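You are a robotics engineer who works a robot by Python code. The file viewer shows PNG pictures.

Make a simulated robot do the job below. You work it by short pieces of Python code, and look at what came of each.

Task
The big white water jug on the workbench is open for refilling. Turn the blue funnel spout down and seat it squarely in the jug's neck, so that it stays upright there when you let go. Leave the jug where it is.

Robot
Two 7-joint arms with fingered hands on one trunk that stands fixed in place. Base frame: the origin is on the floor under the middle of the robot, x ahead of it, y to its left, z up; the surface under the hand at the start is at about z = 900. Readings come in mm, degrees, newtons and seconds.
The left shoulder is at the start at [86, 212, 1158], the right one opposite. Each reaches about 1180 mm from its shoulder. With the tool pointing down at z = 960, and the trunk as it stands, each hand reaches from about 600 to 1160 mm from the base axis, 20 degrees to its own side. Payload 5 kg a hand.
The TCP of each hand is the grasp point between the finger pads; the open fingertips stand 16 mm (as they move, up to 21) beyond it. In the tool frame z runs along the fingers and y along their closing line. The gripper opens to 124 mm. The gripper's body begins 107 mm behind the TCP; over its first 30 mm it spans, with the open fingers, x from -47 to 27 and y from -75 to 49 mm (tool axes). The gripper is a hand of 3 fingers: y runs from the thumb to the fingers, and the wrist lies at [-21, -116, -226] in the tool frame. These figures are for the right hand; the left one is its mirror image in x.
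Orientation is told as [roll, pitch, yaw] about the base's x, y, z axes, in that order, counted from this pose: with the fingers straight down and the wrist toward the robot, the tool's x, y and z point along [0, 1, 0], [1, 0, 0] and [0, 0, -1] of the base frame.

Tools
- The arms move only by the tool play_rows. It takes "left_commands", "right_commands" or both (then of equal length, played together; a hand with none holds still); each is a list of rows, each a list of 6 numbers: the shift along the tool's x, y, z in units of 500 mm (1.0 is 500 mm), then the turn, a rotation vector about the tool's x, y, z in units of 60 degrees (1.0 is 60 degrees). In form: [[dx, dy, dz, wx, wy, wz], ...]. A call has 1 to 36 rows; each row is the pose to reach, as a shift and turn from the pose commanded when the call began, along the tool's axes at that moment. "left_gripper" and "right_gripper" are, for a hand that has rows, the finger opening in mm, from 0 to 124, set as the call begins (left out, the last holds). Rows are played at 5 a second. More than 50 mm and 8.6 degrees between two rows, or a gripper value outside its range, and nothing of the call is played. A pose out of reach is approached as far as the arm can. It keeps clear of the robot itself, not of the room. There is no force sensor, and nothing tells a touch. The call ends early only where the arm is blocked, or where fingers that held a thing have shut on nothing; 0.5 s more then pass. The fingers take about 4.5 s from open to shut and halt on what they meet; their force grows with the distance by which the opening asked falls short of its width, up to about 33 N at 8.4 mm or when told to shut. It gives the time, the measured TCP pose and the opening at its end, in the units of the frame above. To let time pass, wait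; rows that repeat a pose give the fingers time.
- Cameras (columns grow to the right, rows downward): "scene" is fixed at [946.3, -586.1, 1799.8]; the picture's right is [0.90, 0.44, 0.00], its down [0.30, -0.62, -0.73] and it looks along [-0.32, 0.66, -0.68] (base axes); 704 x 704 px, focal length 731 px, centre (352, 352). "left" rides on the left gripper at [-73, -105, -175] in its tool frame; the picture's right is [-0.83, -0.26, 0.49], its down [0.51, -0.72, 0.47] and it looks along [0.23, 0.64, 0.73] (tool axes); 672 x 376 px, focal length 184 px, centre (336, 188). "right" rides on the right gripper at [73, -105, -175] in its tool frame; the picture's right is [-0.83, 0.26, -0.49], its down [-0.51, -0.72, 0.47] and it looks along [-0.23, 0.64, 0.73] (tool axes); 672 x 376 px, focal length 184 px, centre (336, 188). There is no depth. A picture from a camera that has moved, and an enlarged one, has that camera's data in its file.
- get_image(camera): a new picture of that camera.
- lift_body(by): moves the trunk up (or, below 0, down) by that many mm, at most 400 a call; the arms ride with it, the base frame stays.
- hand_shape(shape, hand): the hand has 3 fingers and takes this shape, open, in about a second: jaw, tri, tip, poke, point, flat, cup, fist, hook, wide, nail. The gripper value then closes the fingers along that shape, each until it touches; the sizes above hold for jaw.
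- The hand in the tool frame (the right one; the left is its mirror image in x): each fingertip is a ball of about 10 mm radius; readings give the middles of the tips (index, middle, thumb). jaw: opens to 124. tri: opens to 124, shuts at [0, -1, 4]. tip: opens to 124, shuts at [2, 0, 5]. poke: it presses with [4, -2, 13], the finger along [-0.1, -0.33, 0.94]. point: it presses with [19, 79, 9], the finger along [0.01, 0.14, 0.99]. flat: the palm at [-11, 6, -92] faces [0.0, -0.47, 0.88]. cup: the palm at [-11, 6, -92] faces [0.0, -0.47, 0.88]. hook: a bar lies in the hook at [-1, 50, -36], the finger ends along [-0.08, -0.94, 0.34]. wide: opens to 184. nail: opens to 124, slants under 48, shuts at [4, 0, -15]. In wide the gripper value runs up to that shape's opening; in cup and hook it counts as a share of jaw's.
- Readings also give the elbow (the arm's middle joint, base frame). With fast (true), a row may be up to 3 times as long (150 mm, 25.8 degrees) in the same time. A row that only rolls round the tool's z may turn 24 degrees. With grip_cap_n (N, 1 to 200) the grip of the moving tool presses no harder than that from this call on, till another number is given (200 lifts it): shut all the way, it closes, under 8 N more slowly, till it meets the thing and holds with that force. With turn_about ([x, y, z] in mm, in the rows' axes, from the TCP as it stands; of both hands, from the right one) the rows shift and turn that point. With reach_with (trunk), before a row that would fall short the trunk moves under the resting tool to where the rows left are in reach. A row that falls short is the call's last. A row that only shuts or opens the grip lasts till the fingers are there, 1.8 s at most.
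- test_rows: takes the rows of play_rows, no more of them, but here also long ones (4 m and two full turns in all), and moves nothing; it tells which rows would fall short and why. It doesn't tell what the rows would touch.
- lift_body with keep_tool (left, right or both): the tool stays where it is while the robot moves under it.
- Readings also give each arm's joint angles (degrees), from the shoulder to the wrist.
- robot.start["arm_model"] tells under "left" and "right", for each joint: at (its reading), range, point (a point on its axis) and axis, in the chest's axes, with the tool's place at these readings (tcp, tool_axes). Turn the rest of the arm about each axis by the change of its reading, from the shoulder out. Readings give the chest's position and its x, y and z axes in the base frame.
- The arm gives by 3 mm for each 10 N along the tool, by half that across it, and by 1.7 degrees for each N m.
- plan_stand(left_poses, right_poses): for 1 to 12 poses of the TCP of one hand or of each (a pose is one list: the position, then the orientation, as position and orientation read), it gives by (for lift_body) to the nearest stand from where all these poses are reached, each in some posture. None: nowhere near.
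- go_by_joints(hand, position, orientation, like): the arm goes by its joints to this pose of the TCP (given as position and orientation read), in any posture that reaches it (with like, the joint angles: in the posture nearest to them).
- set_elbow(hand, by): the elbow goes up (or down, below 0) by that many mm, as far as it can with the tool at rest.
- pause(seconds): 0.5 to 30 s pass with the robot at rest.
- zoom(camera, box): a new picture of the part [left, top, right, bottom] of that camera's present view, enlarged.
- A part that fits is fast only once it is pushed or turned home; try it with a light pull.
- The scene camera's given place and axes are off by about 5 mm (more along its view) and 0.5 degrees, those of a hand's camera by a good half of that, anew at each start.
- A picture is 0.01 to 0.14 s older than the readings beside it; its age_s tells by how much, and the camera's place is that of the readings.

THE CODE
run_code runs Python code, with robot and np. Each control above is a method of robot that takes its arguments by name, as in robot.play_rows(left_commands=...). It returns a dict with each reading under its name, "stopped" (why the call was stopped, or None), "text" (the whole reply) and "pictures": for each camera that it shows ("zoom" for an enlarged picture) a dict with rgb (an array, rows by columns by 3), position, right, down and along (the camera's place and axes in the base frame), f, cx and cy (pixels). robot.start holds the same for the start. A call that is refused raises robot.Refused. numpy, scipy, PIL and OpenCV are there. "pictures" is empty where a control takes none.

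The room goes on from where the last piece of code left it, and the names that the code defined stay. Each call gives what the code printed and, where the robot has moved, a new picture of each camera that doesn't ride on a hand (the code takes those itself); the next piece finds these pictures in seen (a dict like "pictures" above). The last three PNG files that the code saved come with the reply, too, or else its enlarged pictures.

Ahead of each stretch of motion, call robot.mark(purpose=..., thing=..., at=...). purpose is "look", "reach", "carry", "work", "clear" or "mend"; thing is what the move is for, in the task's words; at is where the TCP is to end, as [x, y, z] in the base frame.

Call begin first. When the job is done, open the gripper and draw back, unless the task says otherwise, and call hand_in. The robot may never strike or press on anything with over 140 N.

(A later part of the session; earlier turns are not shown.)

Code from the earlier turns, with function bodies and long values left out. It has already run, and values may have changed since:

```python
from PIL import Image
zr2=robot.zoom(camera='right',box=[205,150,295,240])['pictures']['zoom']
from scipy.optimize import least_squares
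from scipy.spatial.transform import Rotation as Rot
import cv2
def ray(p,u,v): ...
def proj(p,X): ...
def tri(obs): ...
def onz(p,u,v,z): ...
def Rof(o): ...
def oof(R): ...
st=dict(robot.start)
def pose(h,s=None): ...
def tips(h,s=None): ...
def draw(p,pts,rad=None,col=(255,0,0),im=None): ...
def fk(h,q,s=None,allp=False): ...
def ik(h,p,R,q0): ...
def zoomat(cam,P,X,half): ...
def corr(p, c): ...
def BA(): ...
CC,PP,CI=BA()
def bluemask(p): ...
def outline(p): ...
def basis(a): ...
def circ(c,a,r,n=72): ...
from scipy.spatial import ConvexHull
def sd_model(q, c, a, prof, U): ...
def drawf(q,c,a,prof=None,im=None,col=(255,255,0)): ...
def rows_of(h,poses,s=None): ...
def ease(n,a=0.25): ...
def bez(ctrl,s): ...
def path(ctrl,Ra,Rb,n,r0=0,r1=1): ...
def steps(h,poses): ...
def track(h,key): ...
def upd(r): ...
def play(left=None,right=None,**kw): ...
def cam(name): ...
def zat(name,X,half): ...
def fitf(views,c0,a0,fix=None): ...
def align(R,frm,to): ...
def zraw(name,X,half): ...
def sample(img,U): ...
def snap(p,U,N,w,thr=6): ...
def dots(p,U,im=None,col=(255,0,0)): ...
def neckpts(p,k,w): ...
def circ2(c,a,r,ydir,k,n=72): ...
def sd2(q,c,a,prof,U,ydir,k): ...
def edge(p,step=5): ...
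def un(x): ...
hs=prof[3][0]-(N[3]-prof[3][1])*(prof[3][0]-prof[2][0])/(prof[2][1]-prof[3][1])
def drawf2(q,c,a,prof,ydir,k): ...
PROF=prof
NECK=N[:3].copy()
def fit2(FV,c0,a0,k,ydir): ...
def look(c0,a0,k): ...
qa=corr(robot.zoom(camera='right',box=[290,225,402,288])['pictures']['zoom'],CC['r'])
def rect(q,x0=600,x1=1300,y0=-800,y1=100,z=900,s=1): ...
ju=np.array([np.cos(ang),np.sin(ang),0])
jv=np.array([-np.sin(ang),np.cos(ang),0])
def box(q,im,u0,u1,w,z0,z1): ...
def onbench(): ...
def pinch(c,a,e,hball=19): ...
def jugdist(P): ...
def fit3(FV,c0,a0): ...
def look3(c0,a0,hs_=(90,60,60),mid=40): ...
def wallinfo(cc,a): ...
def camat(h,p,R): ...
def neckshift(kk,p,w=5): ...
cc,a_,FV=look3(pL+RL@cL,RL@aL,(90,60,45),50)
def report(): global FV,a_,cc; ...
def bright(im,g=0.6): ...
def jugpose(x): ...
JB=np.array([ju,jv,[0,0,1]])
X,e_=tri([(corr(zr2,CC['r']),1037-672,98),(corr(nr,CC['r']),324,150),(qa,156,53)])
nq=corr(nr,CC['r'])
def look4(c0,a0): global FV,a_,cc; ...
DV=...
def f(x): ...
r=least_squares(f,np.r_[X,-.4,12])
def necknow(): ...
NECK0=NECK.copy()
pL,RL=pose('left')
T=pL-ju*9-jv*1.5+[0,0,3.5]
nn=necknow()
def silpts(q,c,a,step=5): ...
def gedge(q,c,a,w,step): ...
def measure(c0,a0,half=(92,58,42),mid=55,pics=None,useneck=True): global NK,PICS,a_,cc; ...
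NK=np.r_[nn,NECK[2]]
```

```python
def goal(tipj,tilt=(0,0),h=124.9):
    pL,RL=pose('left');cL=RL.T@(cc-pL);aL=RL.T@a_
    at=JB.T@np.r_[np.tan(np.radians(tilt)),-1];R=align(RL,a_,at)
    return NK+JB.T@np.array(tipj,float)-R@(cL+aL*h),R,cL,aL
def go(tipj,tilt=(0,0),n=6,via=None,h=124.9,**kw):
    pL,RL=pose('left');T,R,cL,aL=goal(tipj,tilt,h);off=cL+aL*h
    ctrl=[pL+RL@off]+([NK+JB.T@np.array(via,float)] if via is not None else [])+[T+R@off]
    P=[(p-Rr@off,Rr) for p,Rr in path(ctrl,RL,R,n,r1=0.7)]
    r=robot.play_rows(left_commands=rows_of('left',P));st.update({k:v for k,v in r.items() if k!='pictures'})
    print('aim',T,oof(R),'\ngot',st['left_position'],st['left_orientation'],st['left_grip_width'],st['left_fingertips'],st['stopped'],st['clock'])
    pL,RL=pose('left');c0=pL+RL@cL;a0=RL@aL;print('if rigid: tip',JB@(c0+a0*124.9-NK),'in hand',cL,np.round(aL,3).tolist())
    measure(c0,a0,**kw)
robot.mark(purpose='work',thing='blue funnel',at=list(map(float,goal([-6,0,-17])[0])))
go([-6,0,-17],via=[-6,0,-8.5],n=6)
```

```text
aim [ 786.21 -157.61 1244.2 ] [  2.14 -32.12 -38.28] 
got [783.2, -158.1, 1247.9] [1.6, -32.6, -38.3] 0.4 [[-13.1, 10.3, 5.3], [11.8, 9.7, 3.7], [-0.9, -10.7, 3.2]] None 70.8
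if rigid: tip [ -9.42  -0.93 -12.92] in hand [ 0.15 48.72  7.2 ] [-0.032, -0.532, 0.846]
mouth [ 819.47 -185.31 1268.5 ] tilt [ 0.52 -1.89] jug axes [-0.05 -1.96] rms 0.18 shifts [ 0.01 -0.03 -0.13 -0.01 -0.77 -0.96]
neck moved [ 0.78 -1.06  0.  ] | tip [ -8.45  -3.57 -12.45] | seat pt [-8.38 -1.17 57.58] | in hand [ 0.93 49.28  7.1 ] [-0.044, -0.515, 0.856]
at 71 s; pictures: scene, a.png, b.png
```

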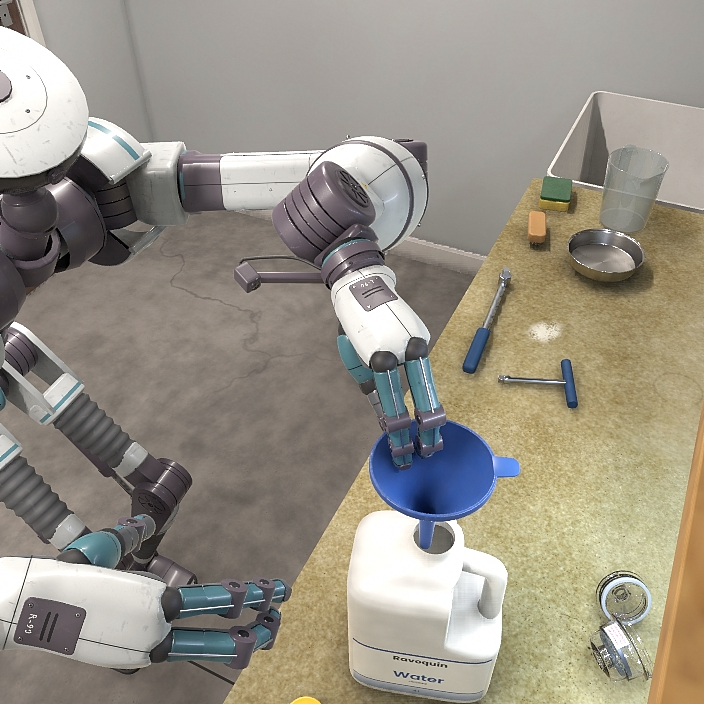

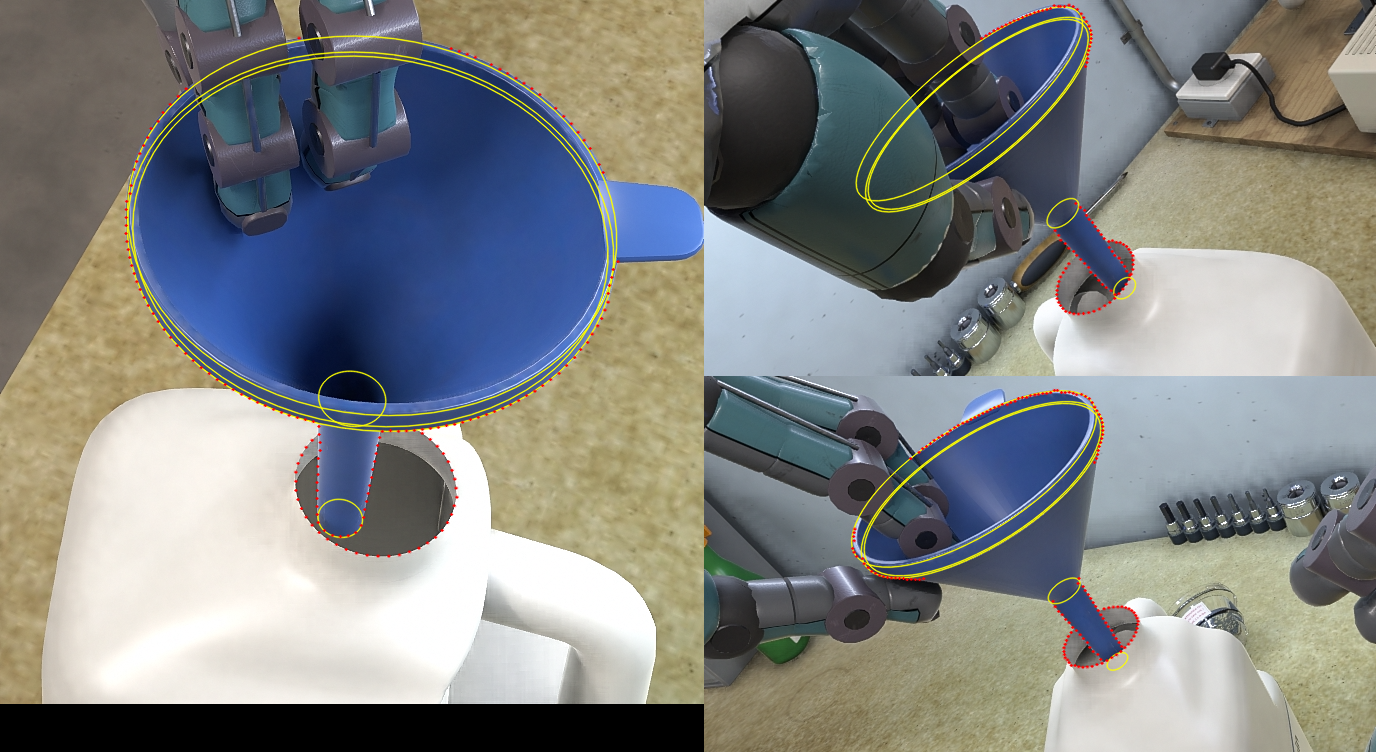

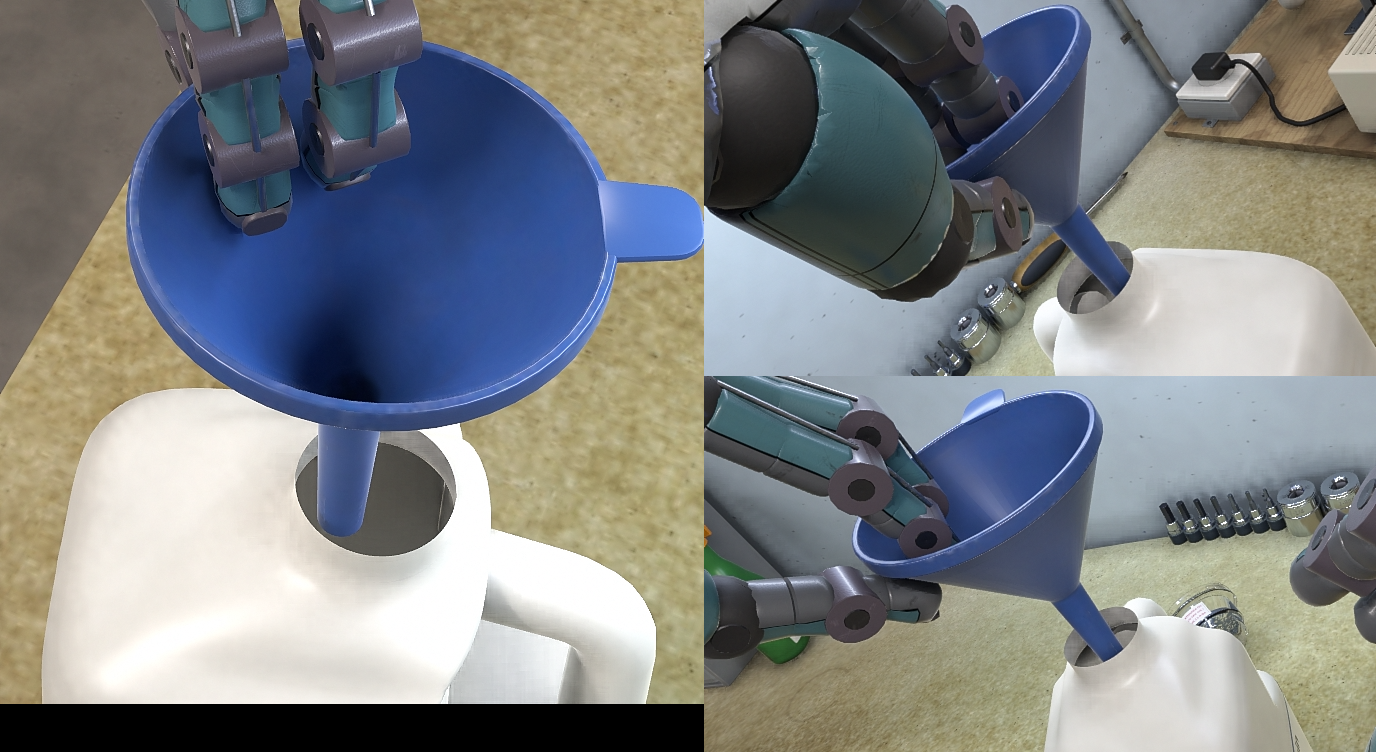

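```python
CMD=[np.array([784.7,-158.2,1245.0]),Rof([2.0,-32.15,-38.25])]
def playc(P,**kw):
    p0,R0_=CMD
    rows=[list(map(float,np.r_[R0_.T@(p-p0)/500,np.degrees(Rot.from_matrix(R0_.T@R).as_rotvec())/60])) for p,R in P]
    r=robot.play_rows(left_commands=rows,**kw);st.update({k:v for k,v in r.items() if k!='pictures'})
    CMD[:]=list(P[-1]) if r['stopped'] is None else list(pose('left'))
    print('aim',P[-1][0],oof(P[-1][1]),'\ngot',st['left_position'],st['left_orientation'],st['left_grip_width'],st['left_fingertips'],st['stopped'],st['clock'])
def go(tipj,tilt=(0,0),n=6,via=(),h=124.9,**kw):
    T,R,cL,aL=goal(tipj,tilt,h);off=cL+aL*h
    ctrl=[CMD[0]+CMD[1]@off]+[NK+JB.T@np.array(v,float) for v in via]+[T+R@off]
    playc([(p-Rr@off,Rr) for p,Rr in path(ctrl,CMD[1],R,n,r1=0.7)])
    pL,RL=pose('left');c0=pL+RL@cL;a0=RL@aL;print('if rigid: tip',JB@(c0+a0*124.9-NK),'in hand',cL,np.round(aL,3).tolist())
    measure(c0,a0,**kw)
robot.mark(purpose='mend',thing='blue funnel',at=list(map(float,goal([-1,8.5,-18])[0])))
go([-1,8.5,-18],via=[[-8,-2,-1],[-1,8.5,-1],[-1,8.5,-8]],n=9)
```

```text
aim [ 787.75 -147.84 1243.66] [  2.95 -31.01 -39.01] 
got [787.4, -146.4, 1248.6] [2.7, -31.2, -38.8] 0.8 [[-12.3, 9.3, 4.8], [11.8, 9.7, 3.7], [-0.9, -10.7, 3.2]] None 72.8
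if rigid: tip [ -0.99   9.51 -12.91] in hand [ 0.93 49.28  7.1 ] [-0.044, -0.515, 0.856]
mouth [ 821.33 -174.25 1268.32] tilt [ 0.34 -1.6 ] jug axes [-0.14 -1.63] rms 0.19 shifts [ 0.05  0.04 -0.44 -0.19 -1.29 -0.94]
neck moved [ 0.81 -1.14  0.  ] | tip [ -3.65   7.26 -12.65] | seat pt [-3.47  9.26 57.39] | in hand [-0.72 47.76  5.85] [-0.059, -0.499, 0.865]
at 73 s; pictures: scene, a.png, b.png
```

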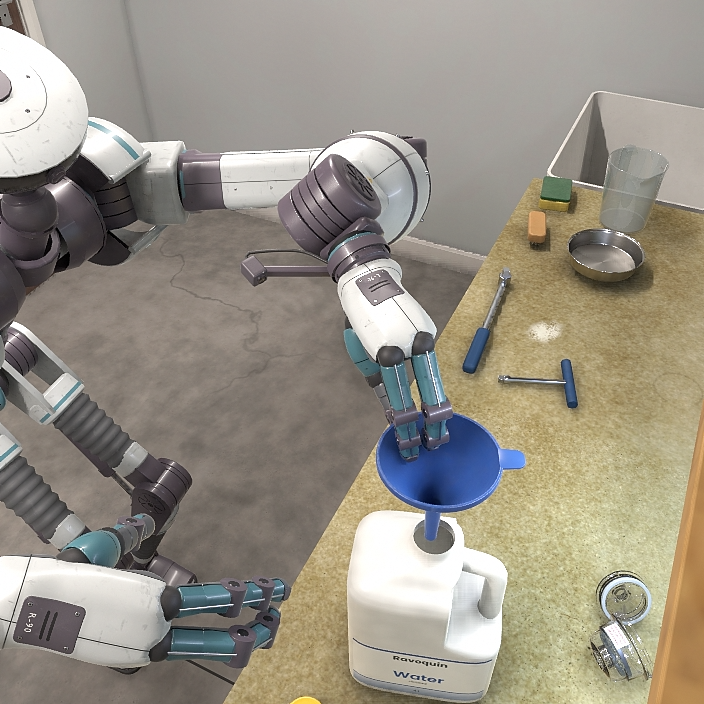

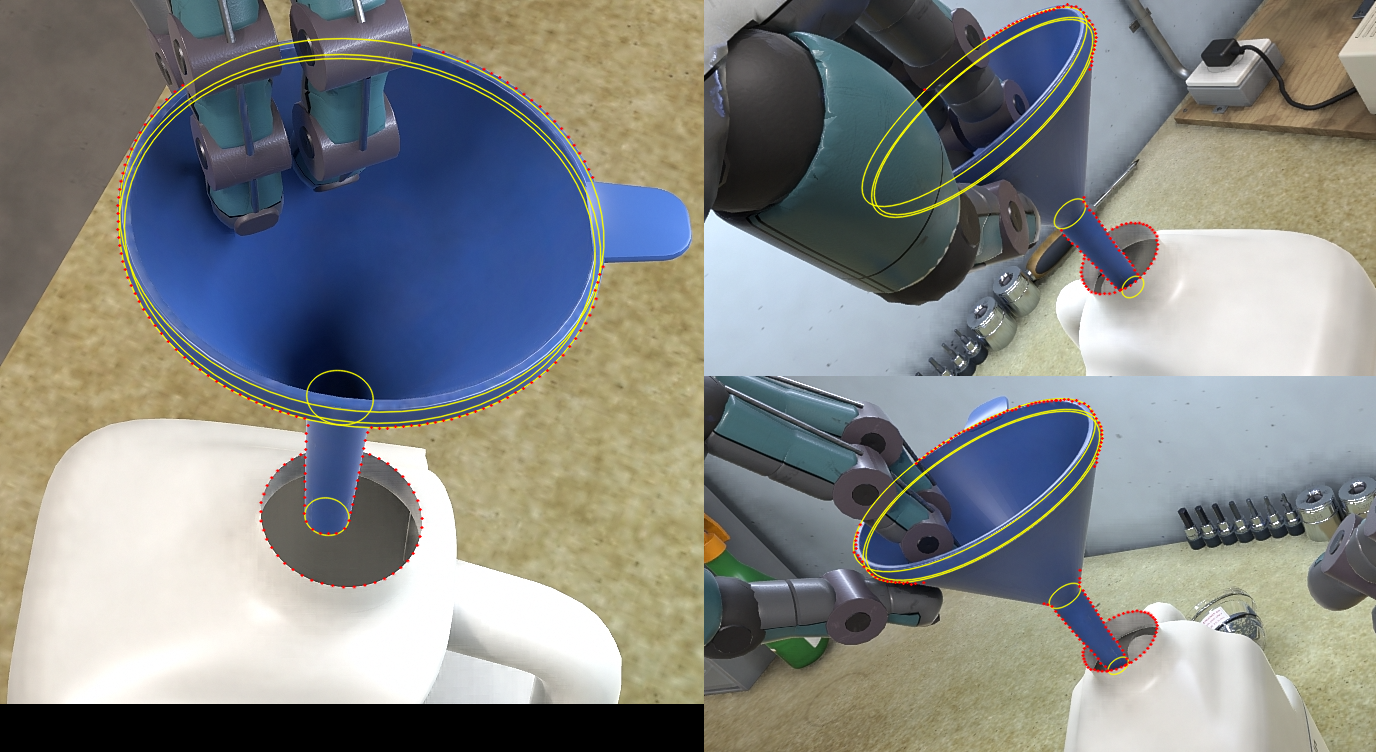

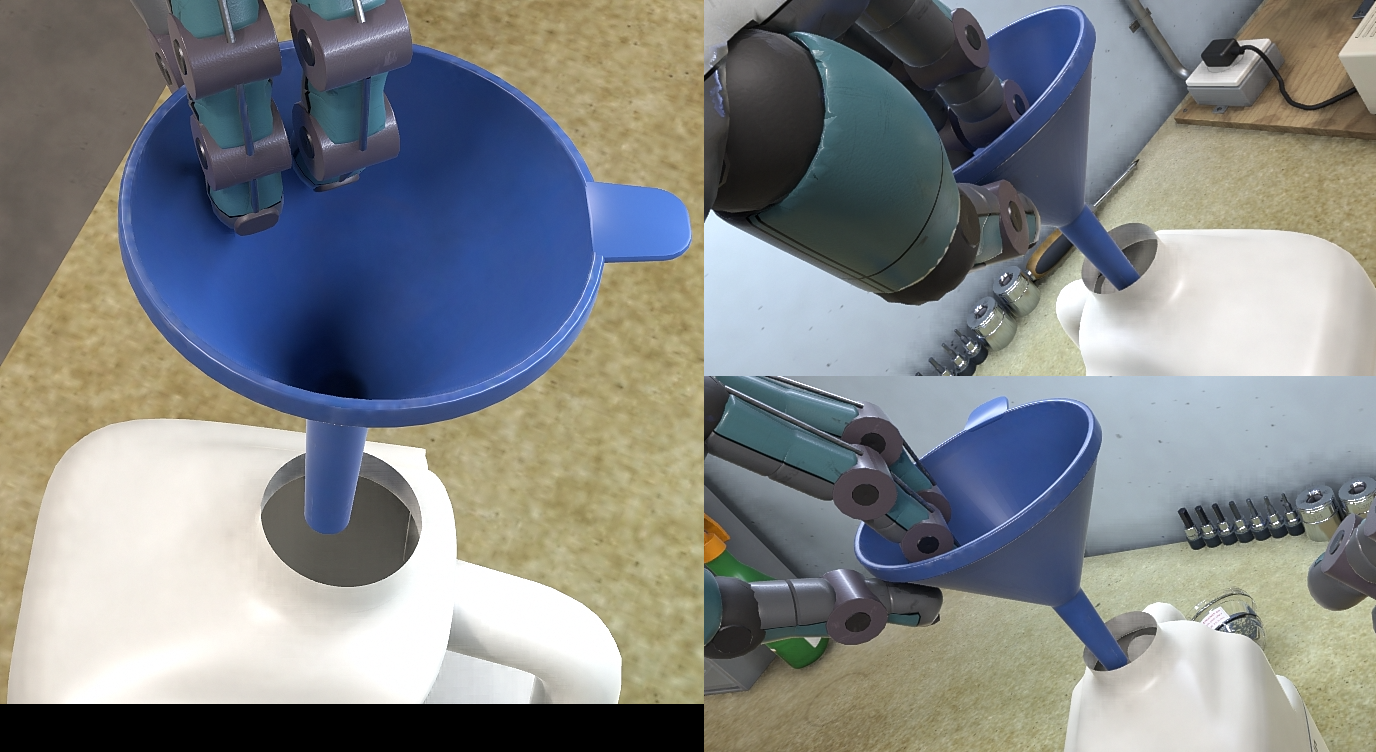

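```python
robot.mark(purpose='carry',thing='blue funnel',at=list(map(float,goal([0,0,-12.5])[0])))
go([-0.5,-1,-8],tilt=(-0.2,-0.7),via=[[-2,8,-7]],n=6)
```

```text
aim [ 793.43 -154.99 1253.91] [  3.25 -30.4  -39.09] 
got [793.7, -154.6, 1255.6] [3.1, -30.4, -39.0] 0.6 [[-12.3, 9.3, 4.8], [11.8, 9.7, 3.7], [-0.9, -10.7, 3.2]] None 74.4
if rigid: tip [-0.32 -0.85 -6.31] in hand [-0.72 47.76  5.85] [-0.059, -0.499, 0.865]
mouth [ 829.89 -183.43 1270.91] tilt [-3.23  1.73] jug axes [-2.58  2.6 ] rms 0.22 shifts [ 0.06  0.04 -0.14 -0.27 -0.92 -1.08]
neck moved [ 0.81 -1.02  0.  ] | tip [-3.49  5.1  -9.85] | seat pt [-0.33  1.92 60.07] | in hand [-0.18 47.66 10.22] [-0.057, -0.559, 0.827]
at 74 s; pictures: scene, a.png, b.png
```

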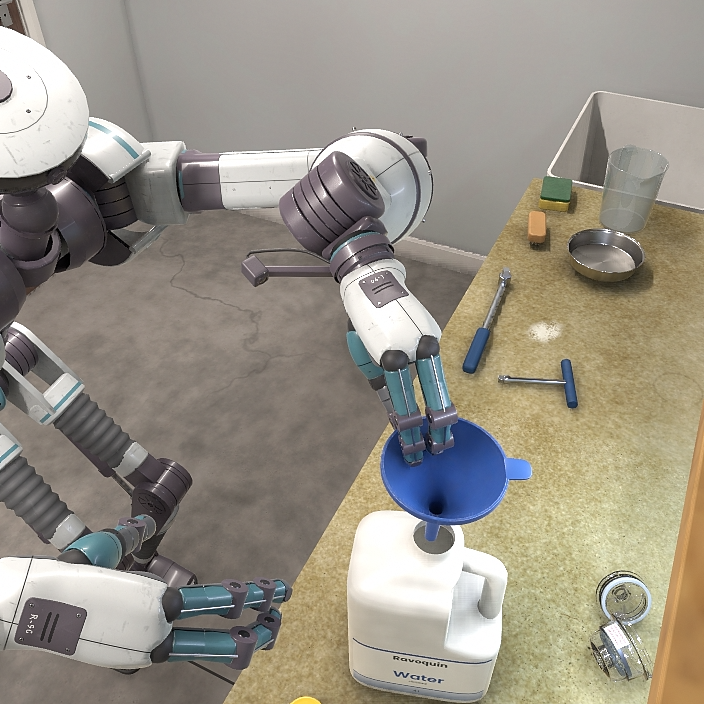

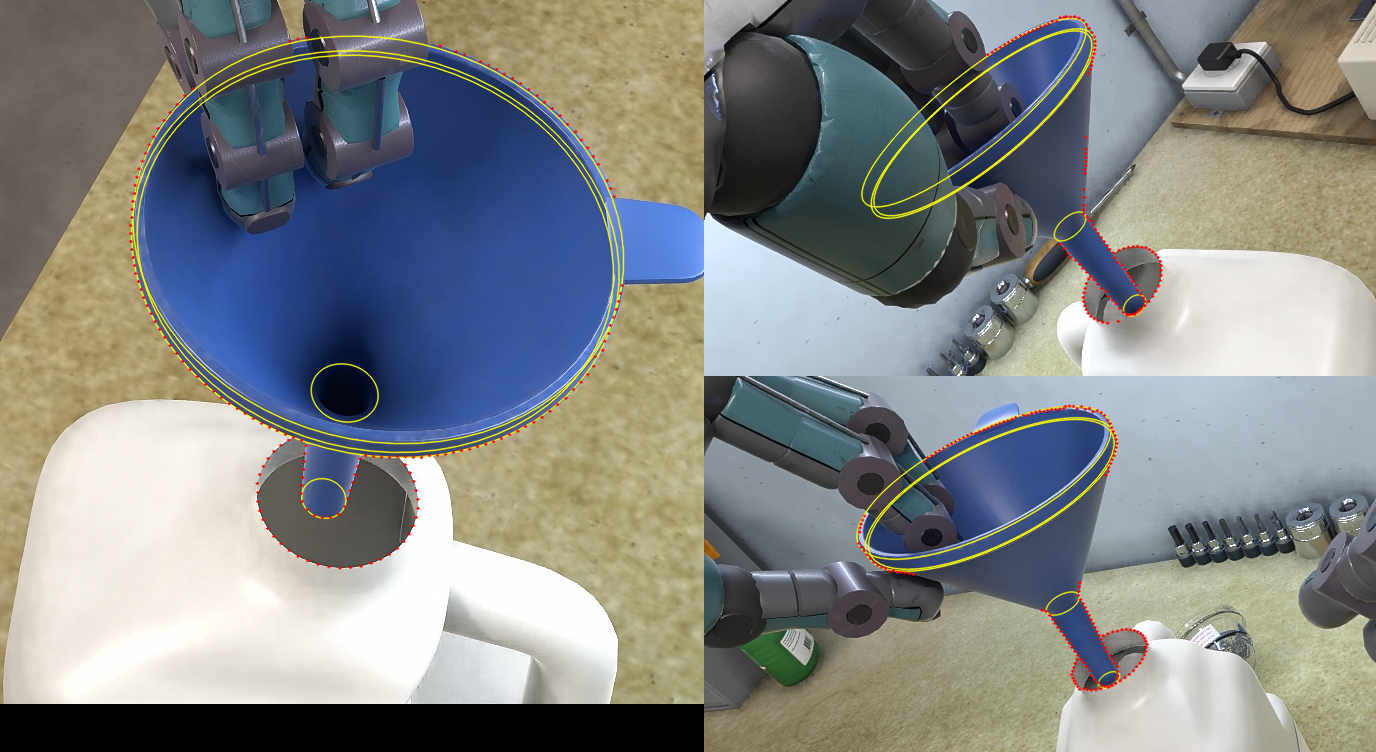

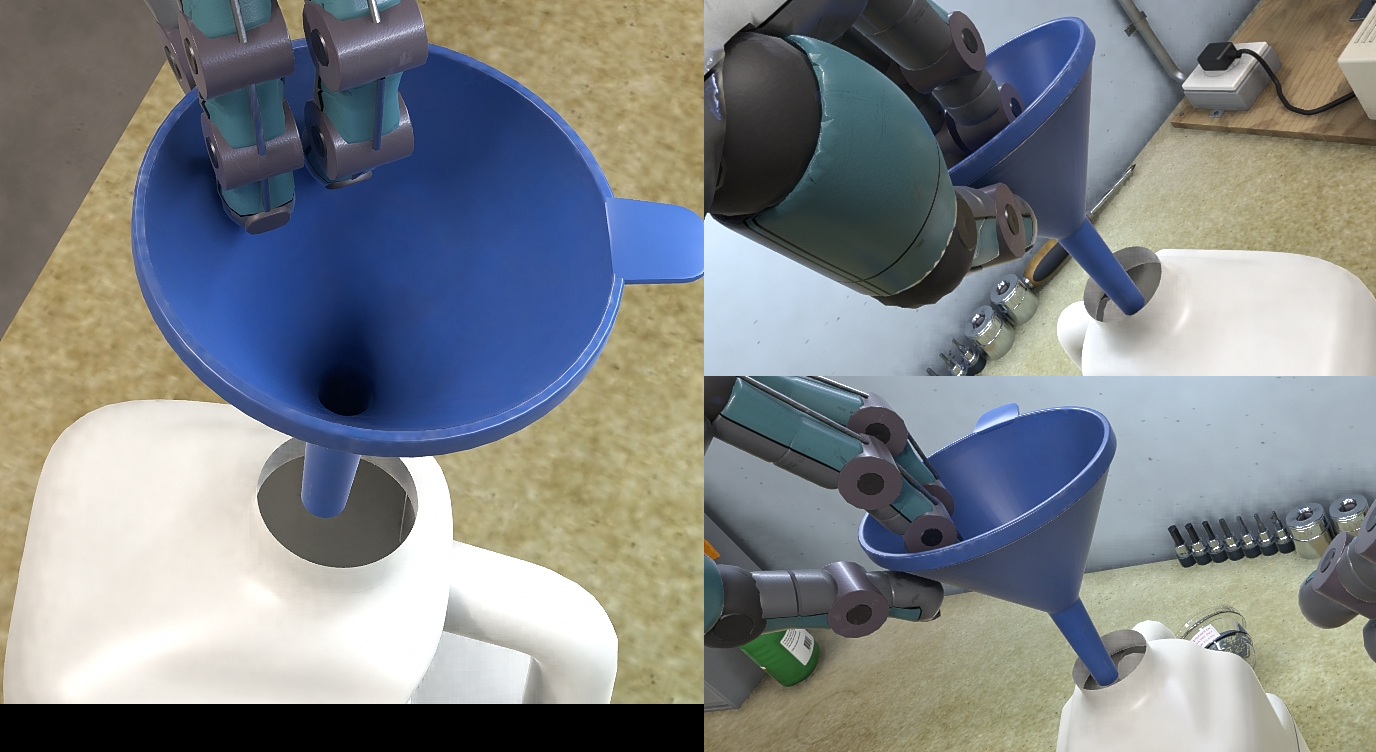

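```python
CMD[0]=CMD[0]+[0,0.6,1.2]
robot.mark(purpose='work',thing='blue funnel',at=list(map(float,goal([0,0,-12.5])[0])))
go([0,0,-16.5],via=[[0,0,-8],[0,0,-8],[0,0,-10]],n=8)
```

```text
aim [ 792.43 -155.18 1246.33] [  3.93 -34.   -39.44] 
got [791.9, -155.5, 1247.2] [3.6, -34.2, -39.3] 1.8 [[-11.7, 9.5, 4.5], [11.8, 9.7, 3.7], [-0.9, -10.7, 3.2]] None 76.0
if rigid: tip [ -0.84  -0.75 -15.47] in hand [-0.18 47.66 10.22] [-0.057, -0.559, 0.827]
mouth [ 827.86 -183.15 1268.55] tilt [ 0.43 -0.62] jug axes [ 0.23 -0.72] rms 0.16 shifts [ 0.07  0.09 -0.15  0.21 -0.84 -0.01]
neck moved [ 0.9  -1.16  0.  ] | tip [  0.74  -1.11 -12.46] | seat pt [ 0.46 -0.24 57.6 ] | in hand [ 0.89 49.49  7.9 ] [-0.056, -0.552, 0.832]
at 76 s; pictures: scene, a.png, b.png
```

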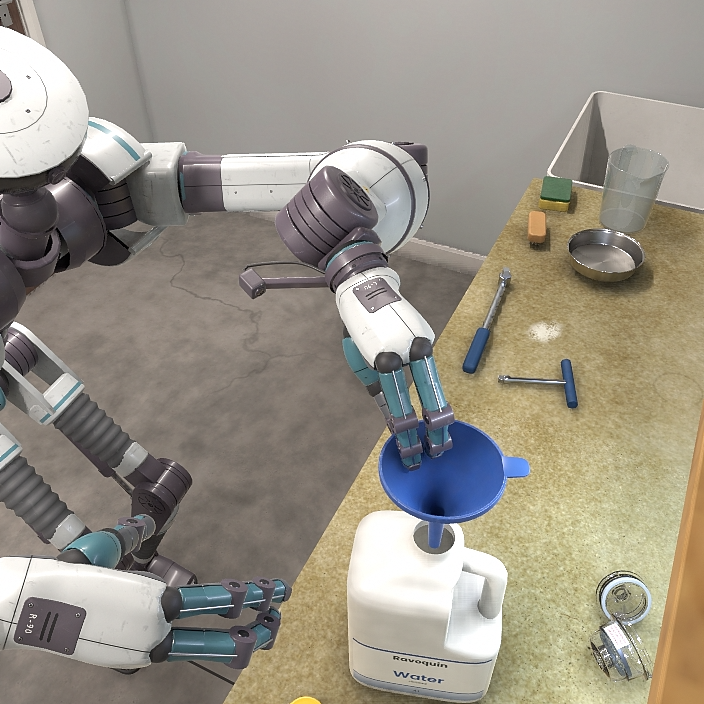

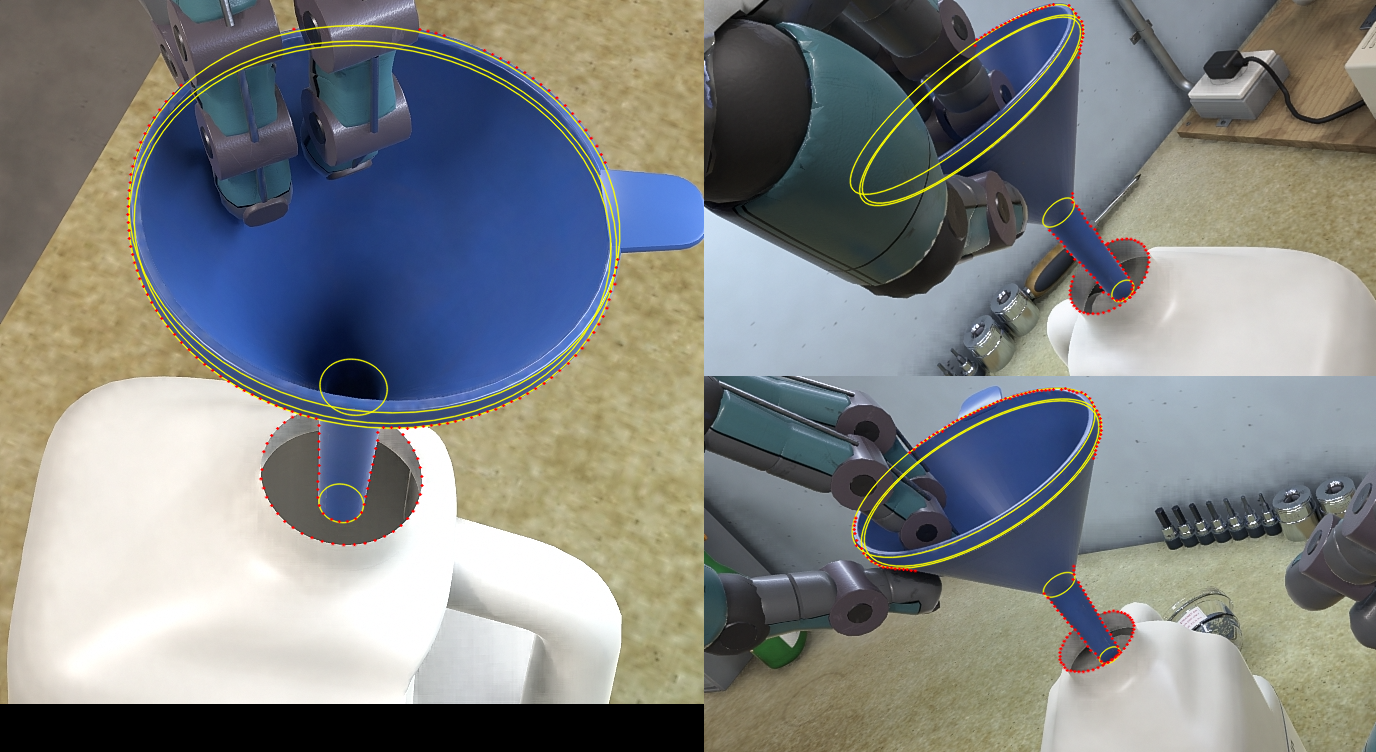

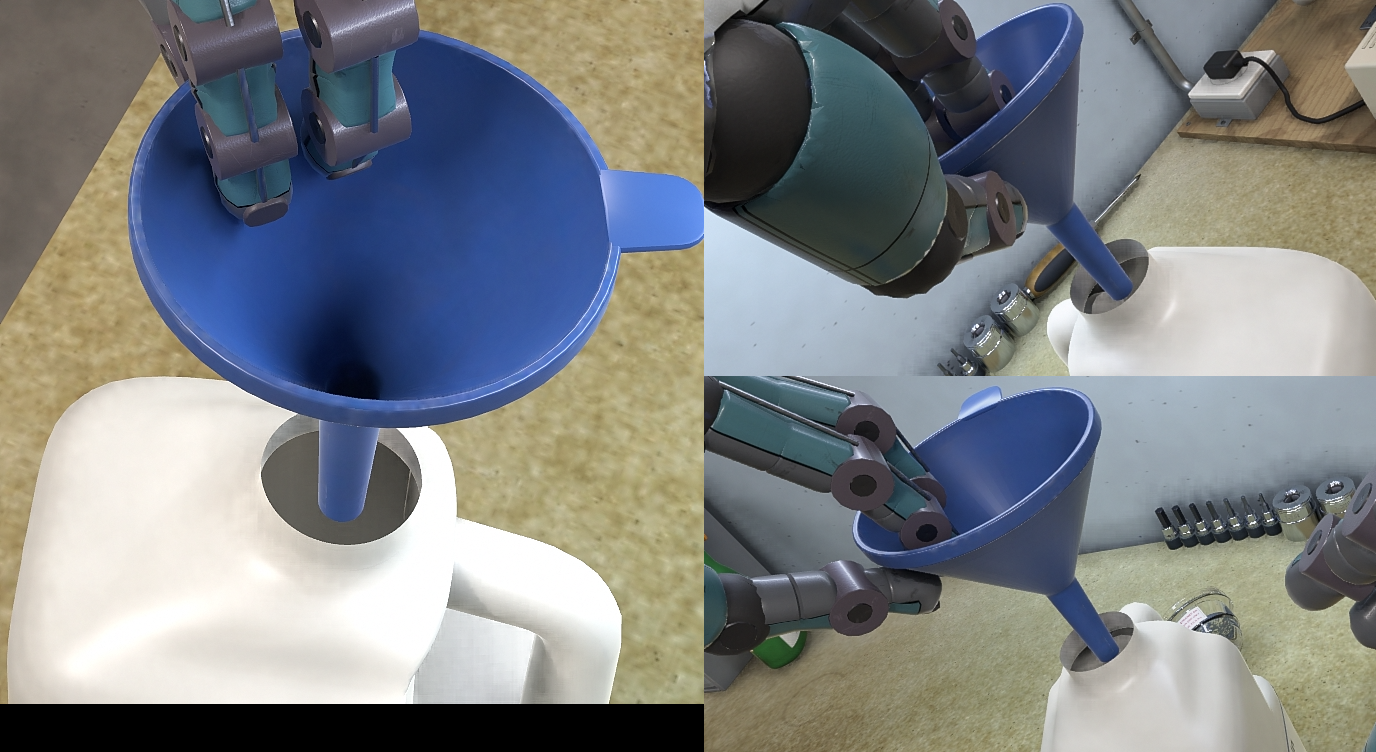

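```python
far=np.array([np.cos(np.radians(-39)),np.sin(np.radians(-39)),0])
C_touch=[CMD[0].copy(),CMD[1].copy()]
playc(path([CMD[0],CMD[0]+far*1.2+[0,0,-3.5]],CMD[1],CMD[1],3))
measure(cc,a_)
```

```text
aim [ 793.37 -155.94 1242.83] [  3.93 -34.   -39.44] 
got [792.3, -155.8, 1245.6] [3.6, -34.2, -39.3] 1.6 [[-11.8, 8.9, 5.0], [12.9, 9.1, 3.2], [-0.7, -11.4, 2.0]] None 76.8
mouth [ 826.7  -182.33 1268.77] tilt [ 3.34 -2.84] jug axes [ 2.36 -3.7 ] rms 0.19 shifts [ 0.06  0.08 -0.35  0.36 -0.83  0.02]
neck moved [ 0.9  -1.07  0.  ] | tip [  4.48  -6.57 -11.88] | seat pt [ 1.59 -2.05 57.98] | in hand [ 0.93 48.94  5.31] [-0.056, -0.497, 0.866]
at 77 s; pictures: scene, a.png, b.png
```

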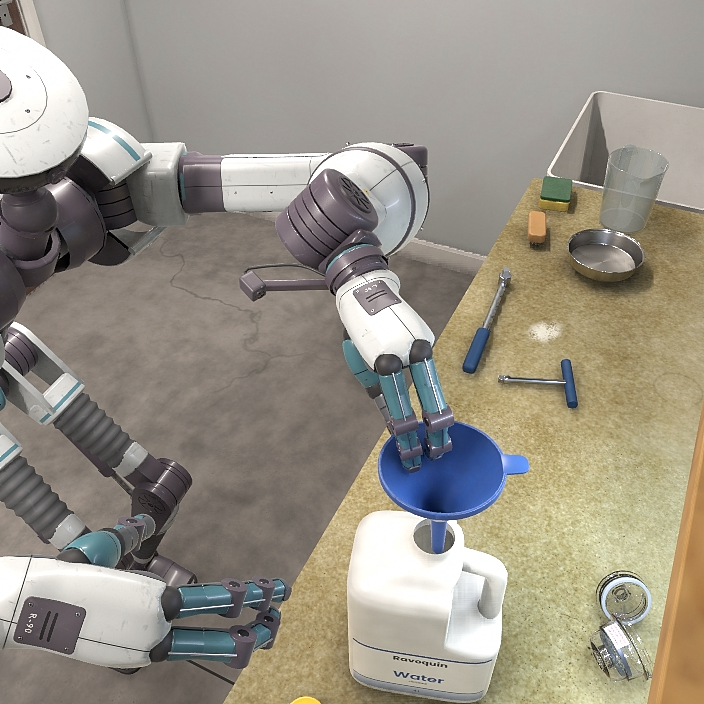

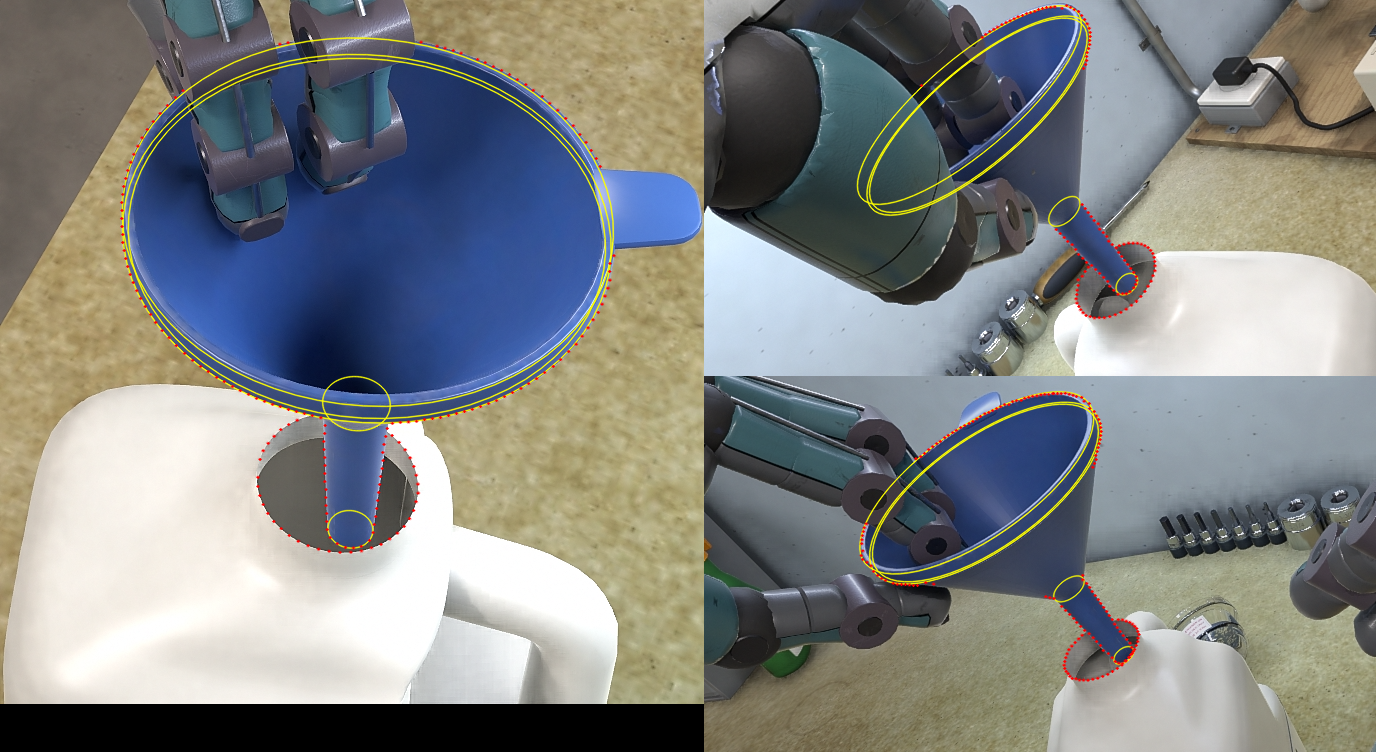

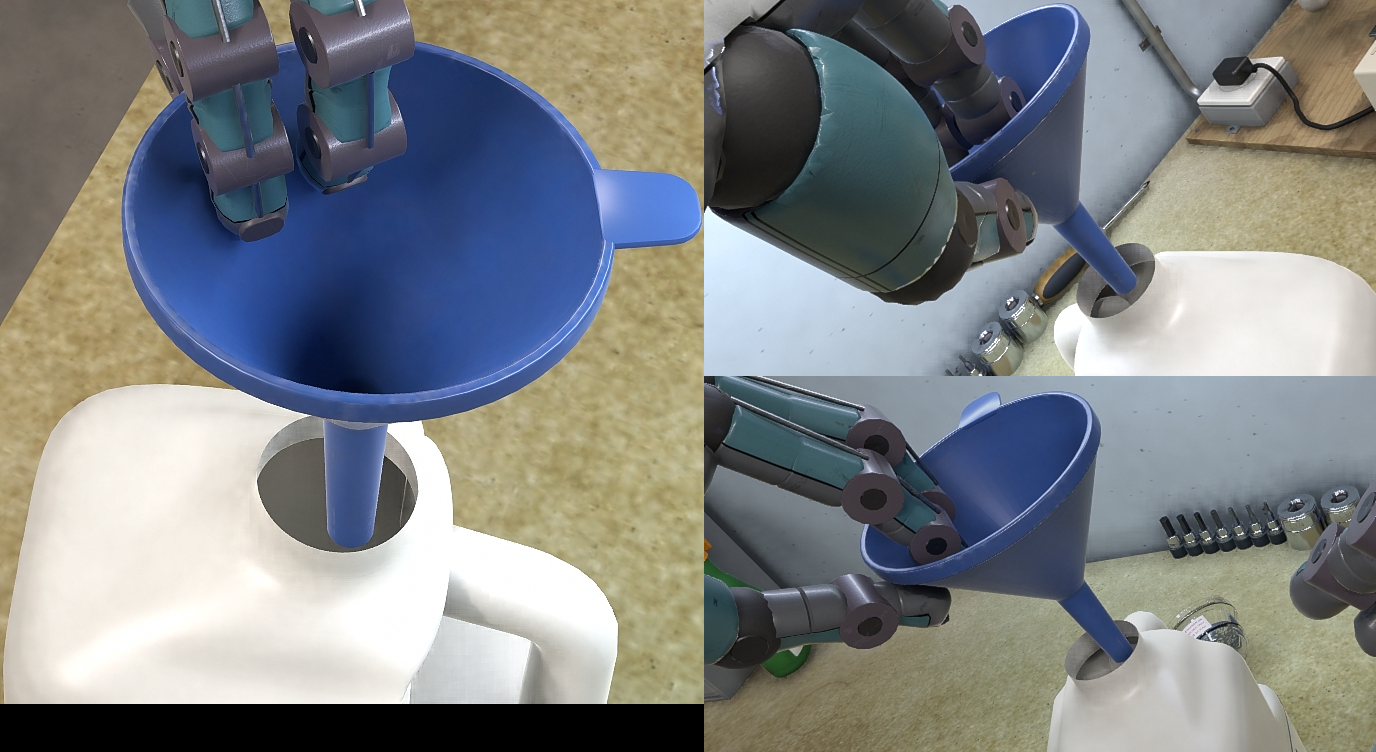

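```python
robot.mark(purpose='mend',thing='blue funnel',at=list(map(float,C_touch[0]+[0,0,2])))
playc(path([CMD[0],C_touch[0]+[0,0,6.5]],CMD[1],CMD[1],4))
measure(NK+[0,0,115.5],np.array([0,0,-1.]))
```

```text
aim [ 792.43 -155.18 1252.83] [  3.93 -34.   -39.44] 
got [792.9, -155.4, 1251.9] [3.7, -33.9, -39.4] 1.5 [[-11.8, 8.9, 5.0], [12.9, 9.1, 3.2], [-0.7, -10.7, 2.9]] None 77.9
mouth [ 829.51 -182.89 1269.77] tilt [-1.26  0.14] jug axes [-1.17  0.51] rms 0.21 shifts [ 0.1   0.14  0.08  0.97 -1.1   0.09]
neck moved [ 0.91 -1.17  0.  ] | tip [ -0.67   1.33 -11.22] | seat pt [ 0.76  0.71 58.83] | in hand [ 1.3  47.93 10.79] [-0.065, -0.573, 0.817]
at 78 s; pictures: scene, a.png, b.png
```

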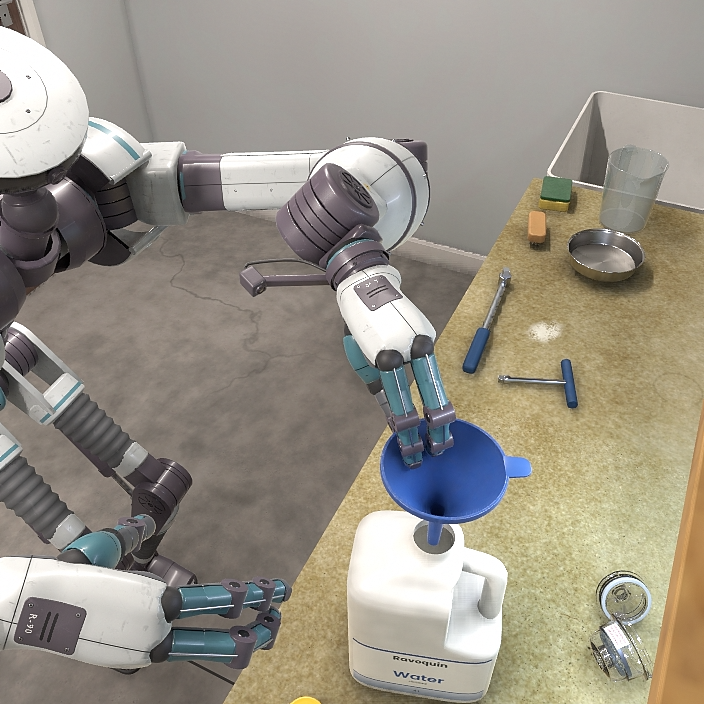

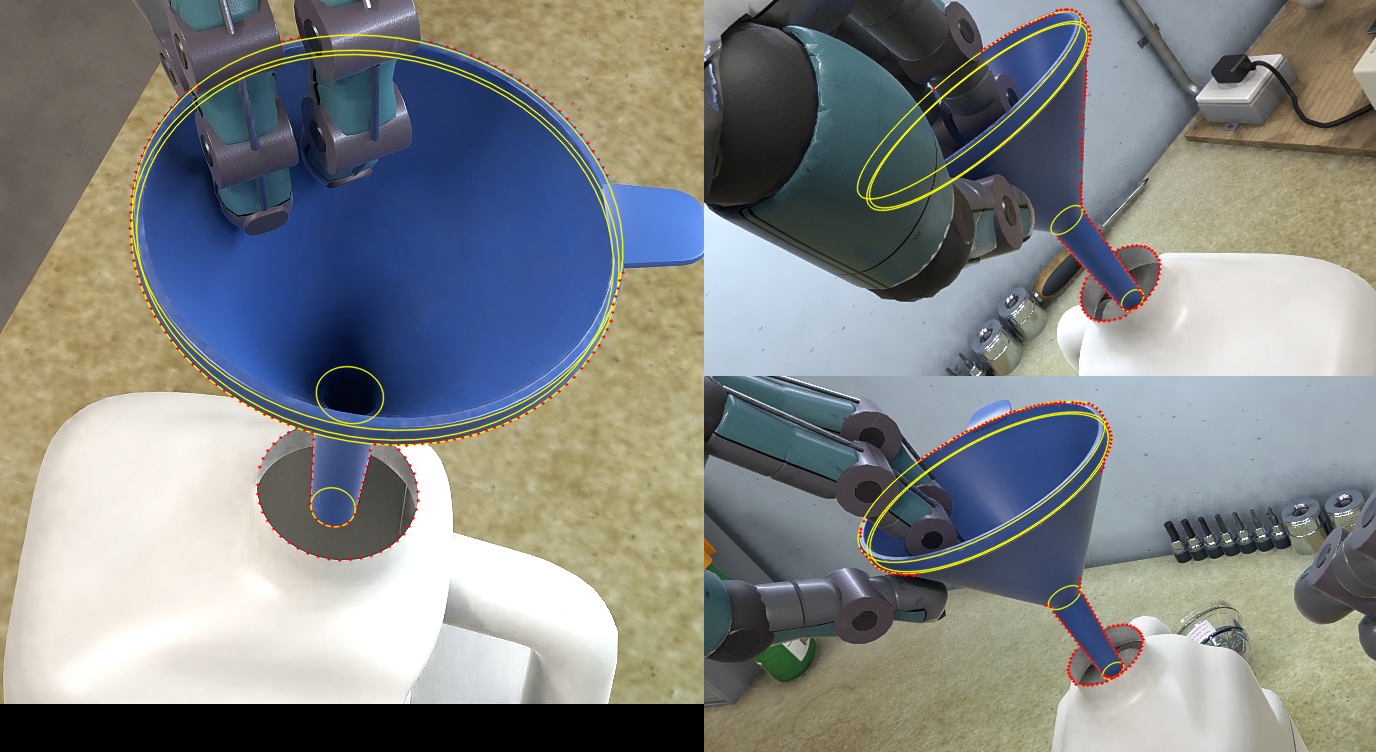

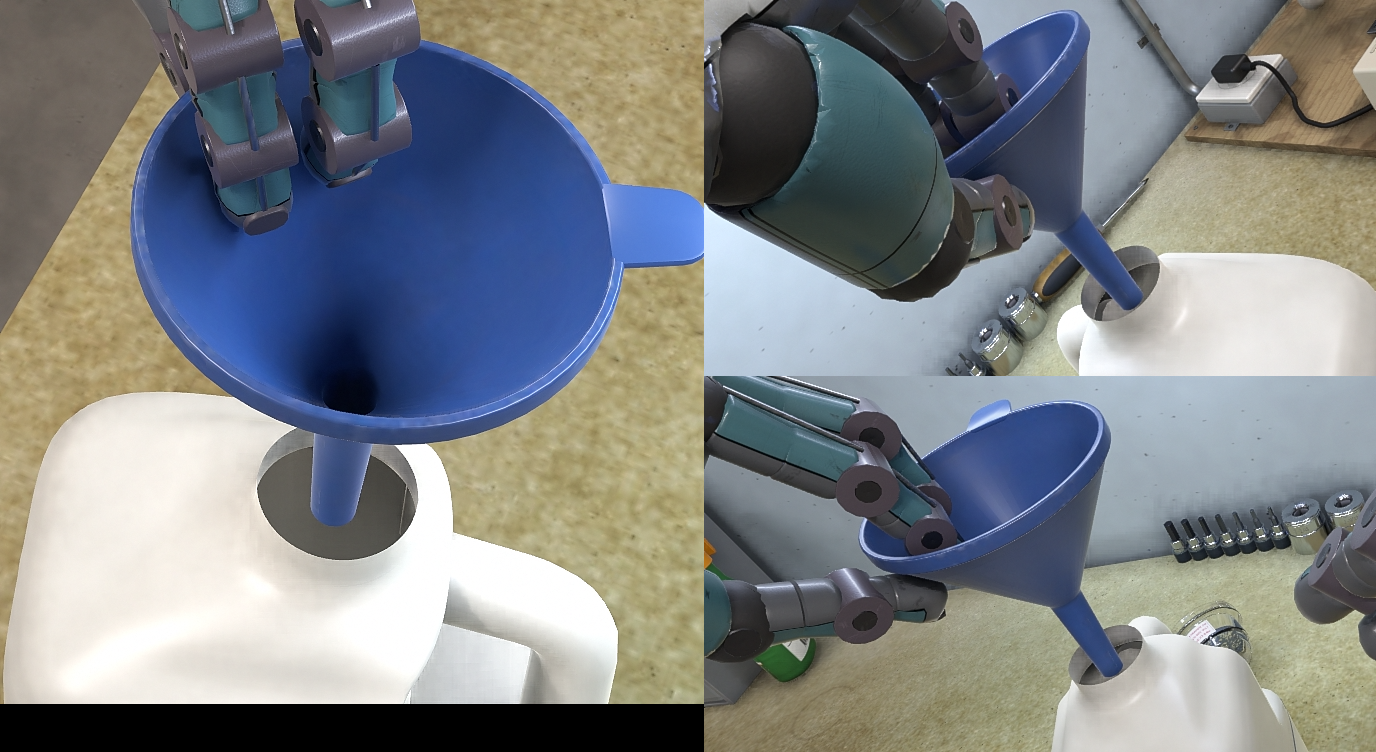

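```python
robot.mark(purpose='carry',thing='blue funnel',at=list(map(float,goal([0,0,-13.5])[0])))
go([0.5,0.5,-14.3],tilt=(0.2,0.1),via=[[0.5,0.5,-10]],n=5)
```

```text
aim [ 791.61 -155.87 1247.95] [  4.81 -34.99 -40.03] 
got [790.5, -156.3, 1247.4] [4.5, -34.9, -39.8] 1.5 [[-11.8, 8.9, 5.0], [13.1, 8.5, 3.8], [-0.7, -10.7, 2.9]] None 79.1
if rigid: tip [ -1.14   0.31 -14.93] in hand [ 1.3  47.93 10.79] [-0.065, -0.573, 0.817]
mouth [ 827.24 -183.14 1268.64] tilt [ 1.09 -0.56] jug axes [ 0.88 -0.85] rms 0.2 shifts [ 0.11  0.1   0.14 -0.4  -1.1  -0.08]
neck moved [ 0.96 -1.02  0.  ] | tip [  1.46  -1.33 -12.35] | seat pt [ 0.39 -0.29 57.7 ] | in hand [ 2.22 49.39  8.76] [-0.061, -0.555, 0.83]
at 79 s; pictures: scene, a.png, b.png
```

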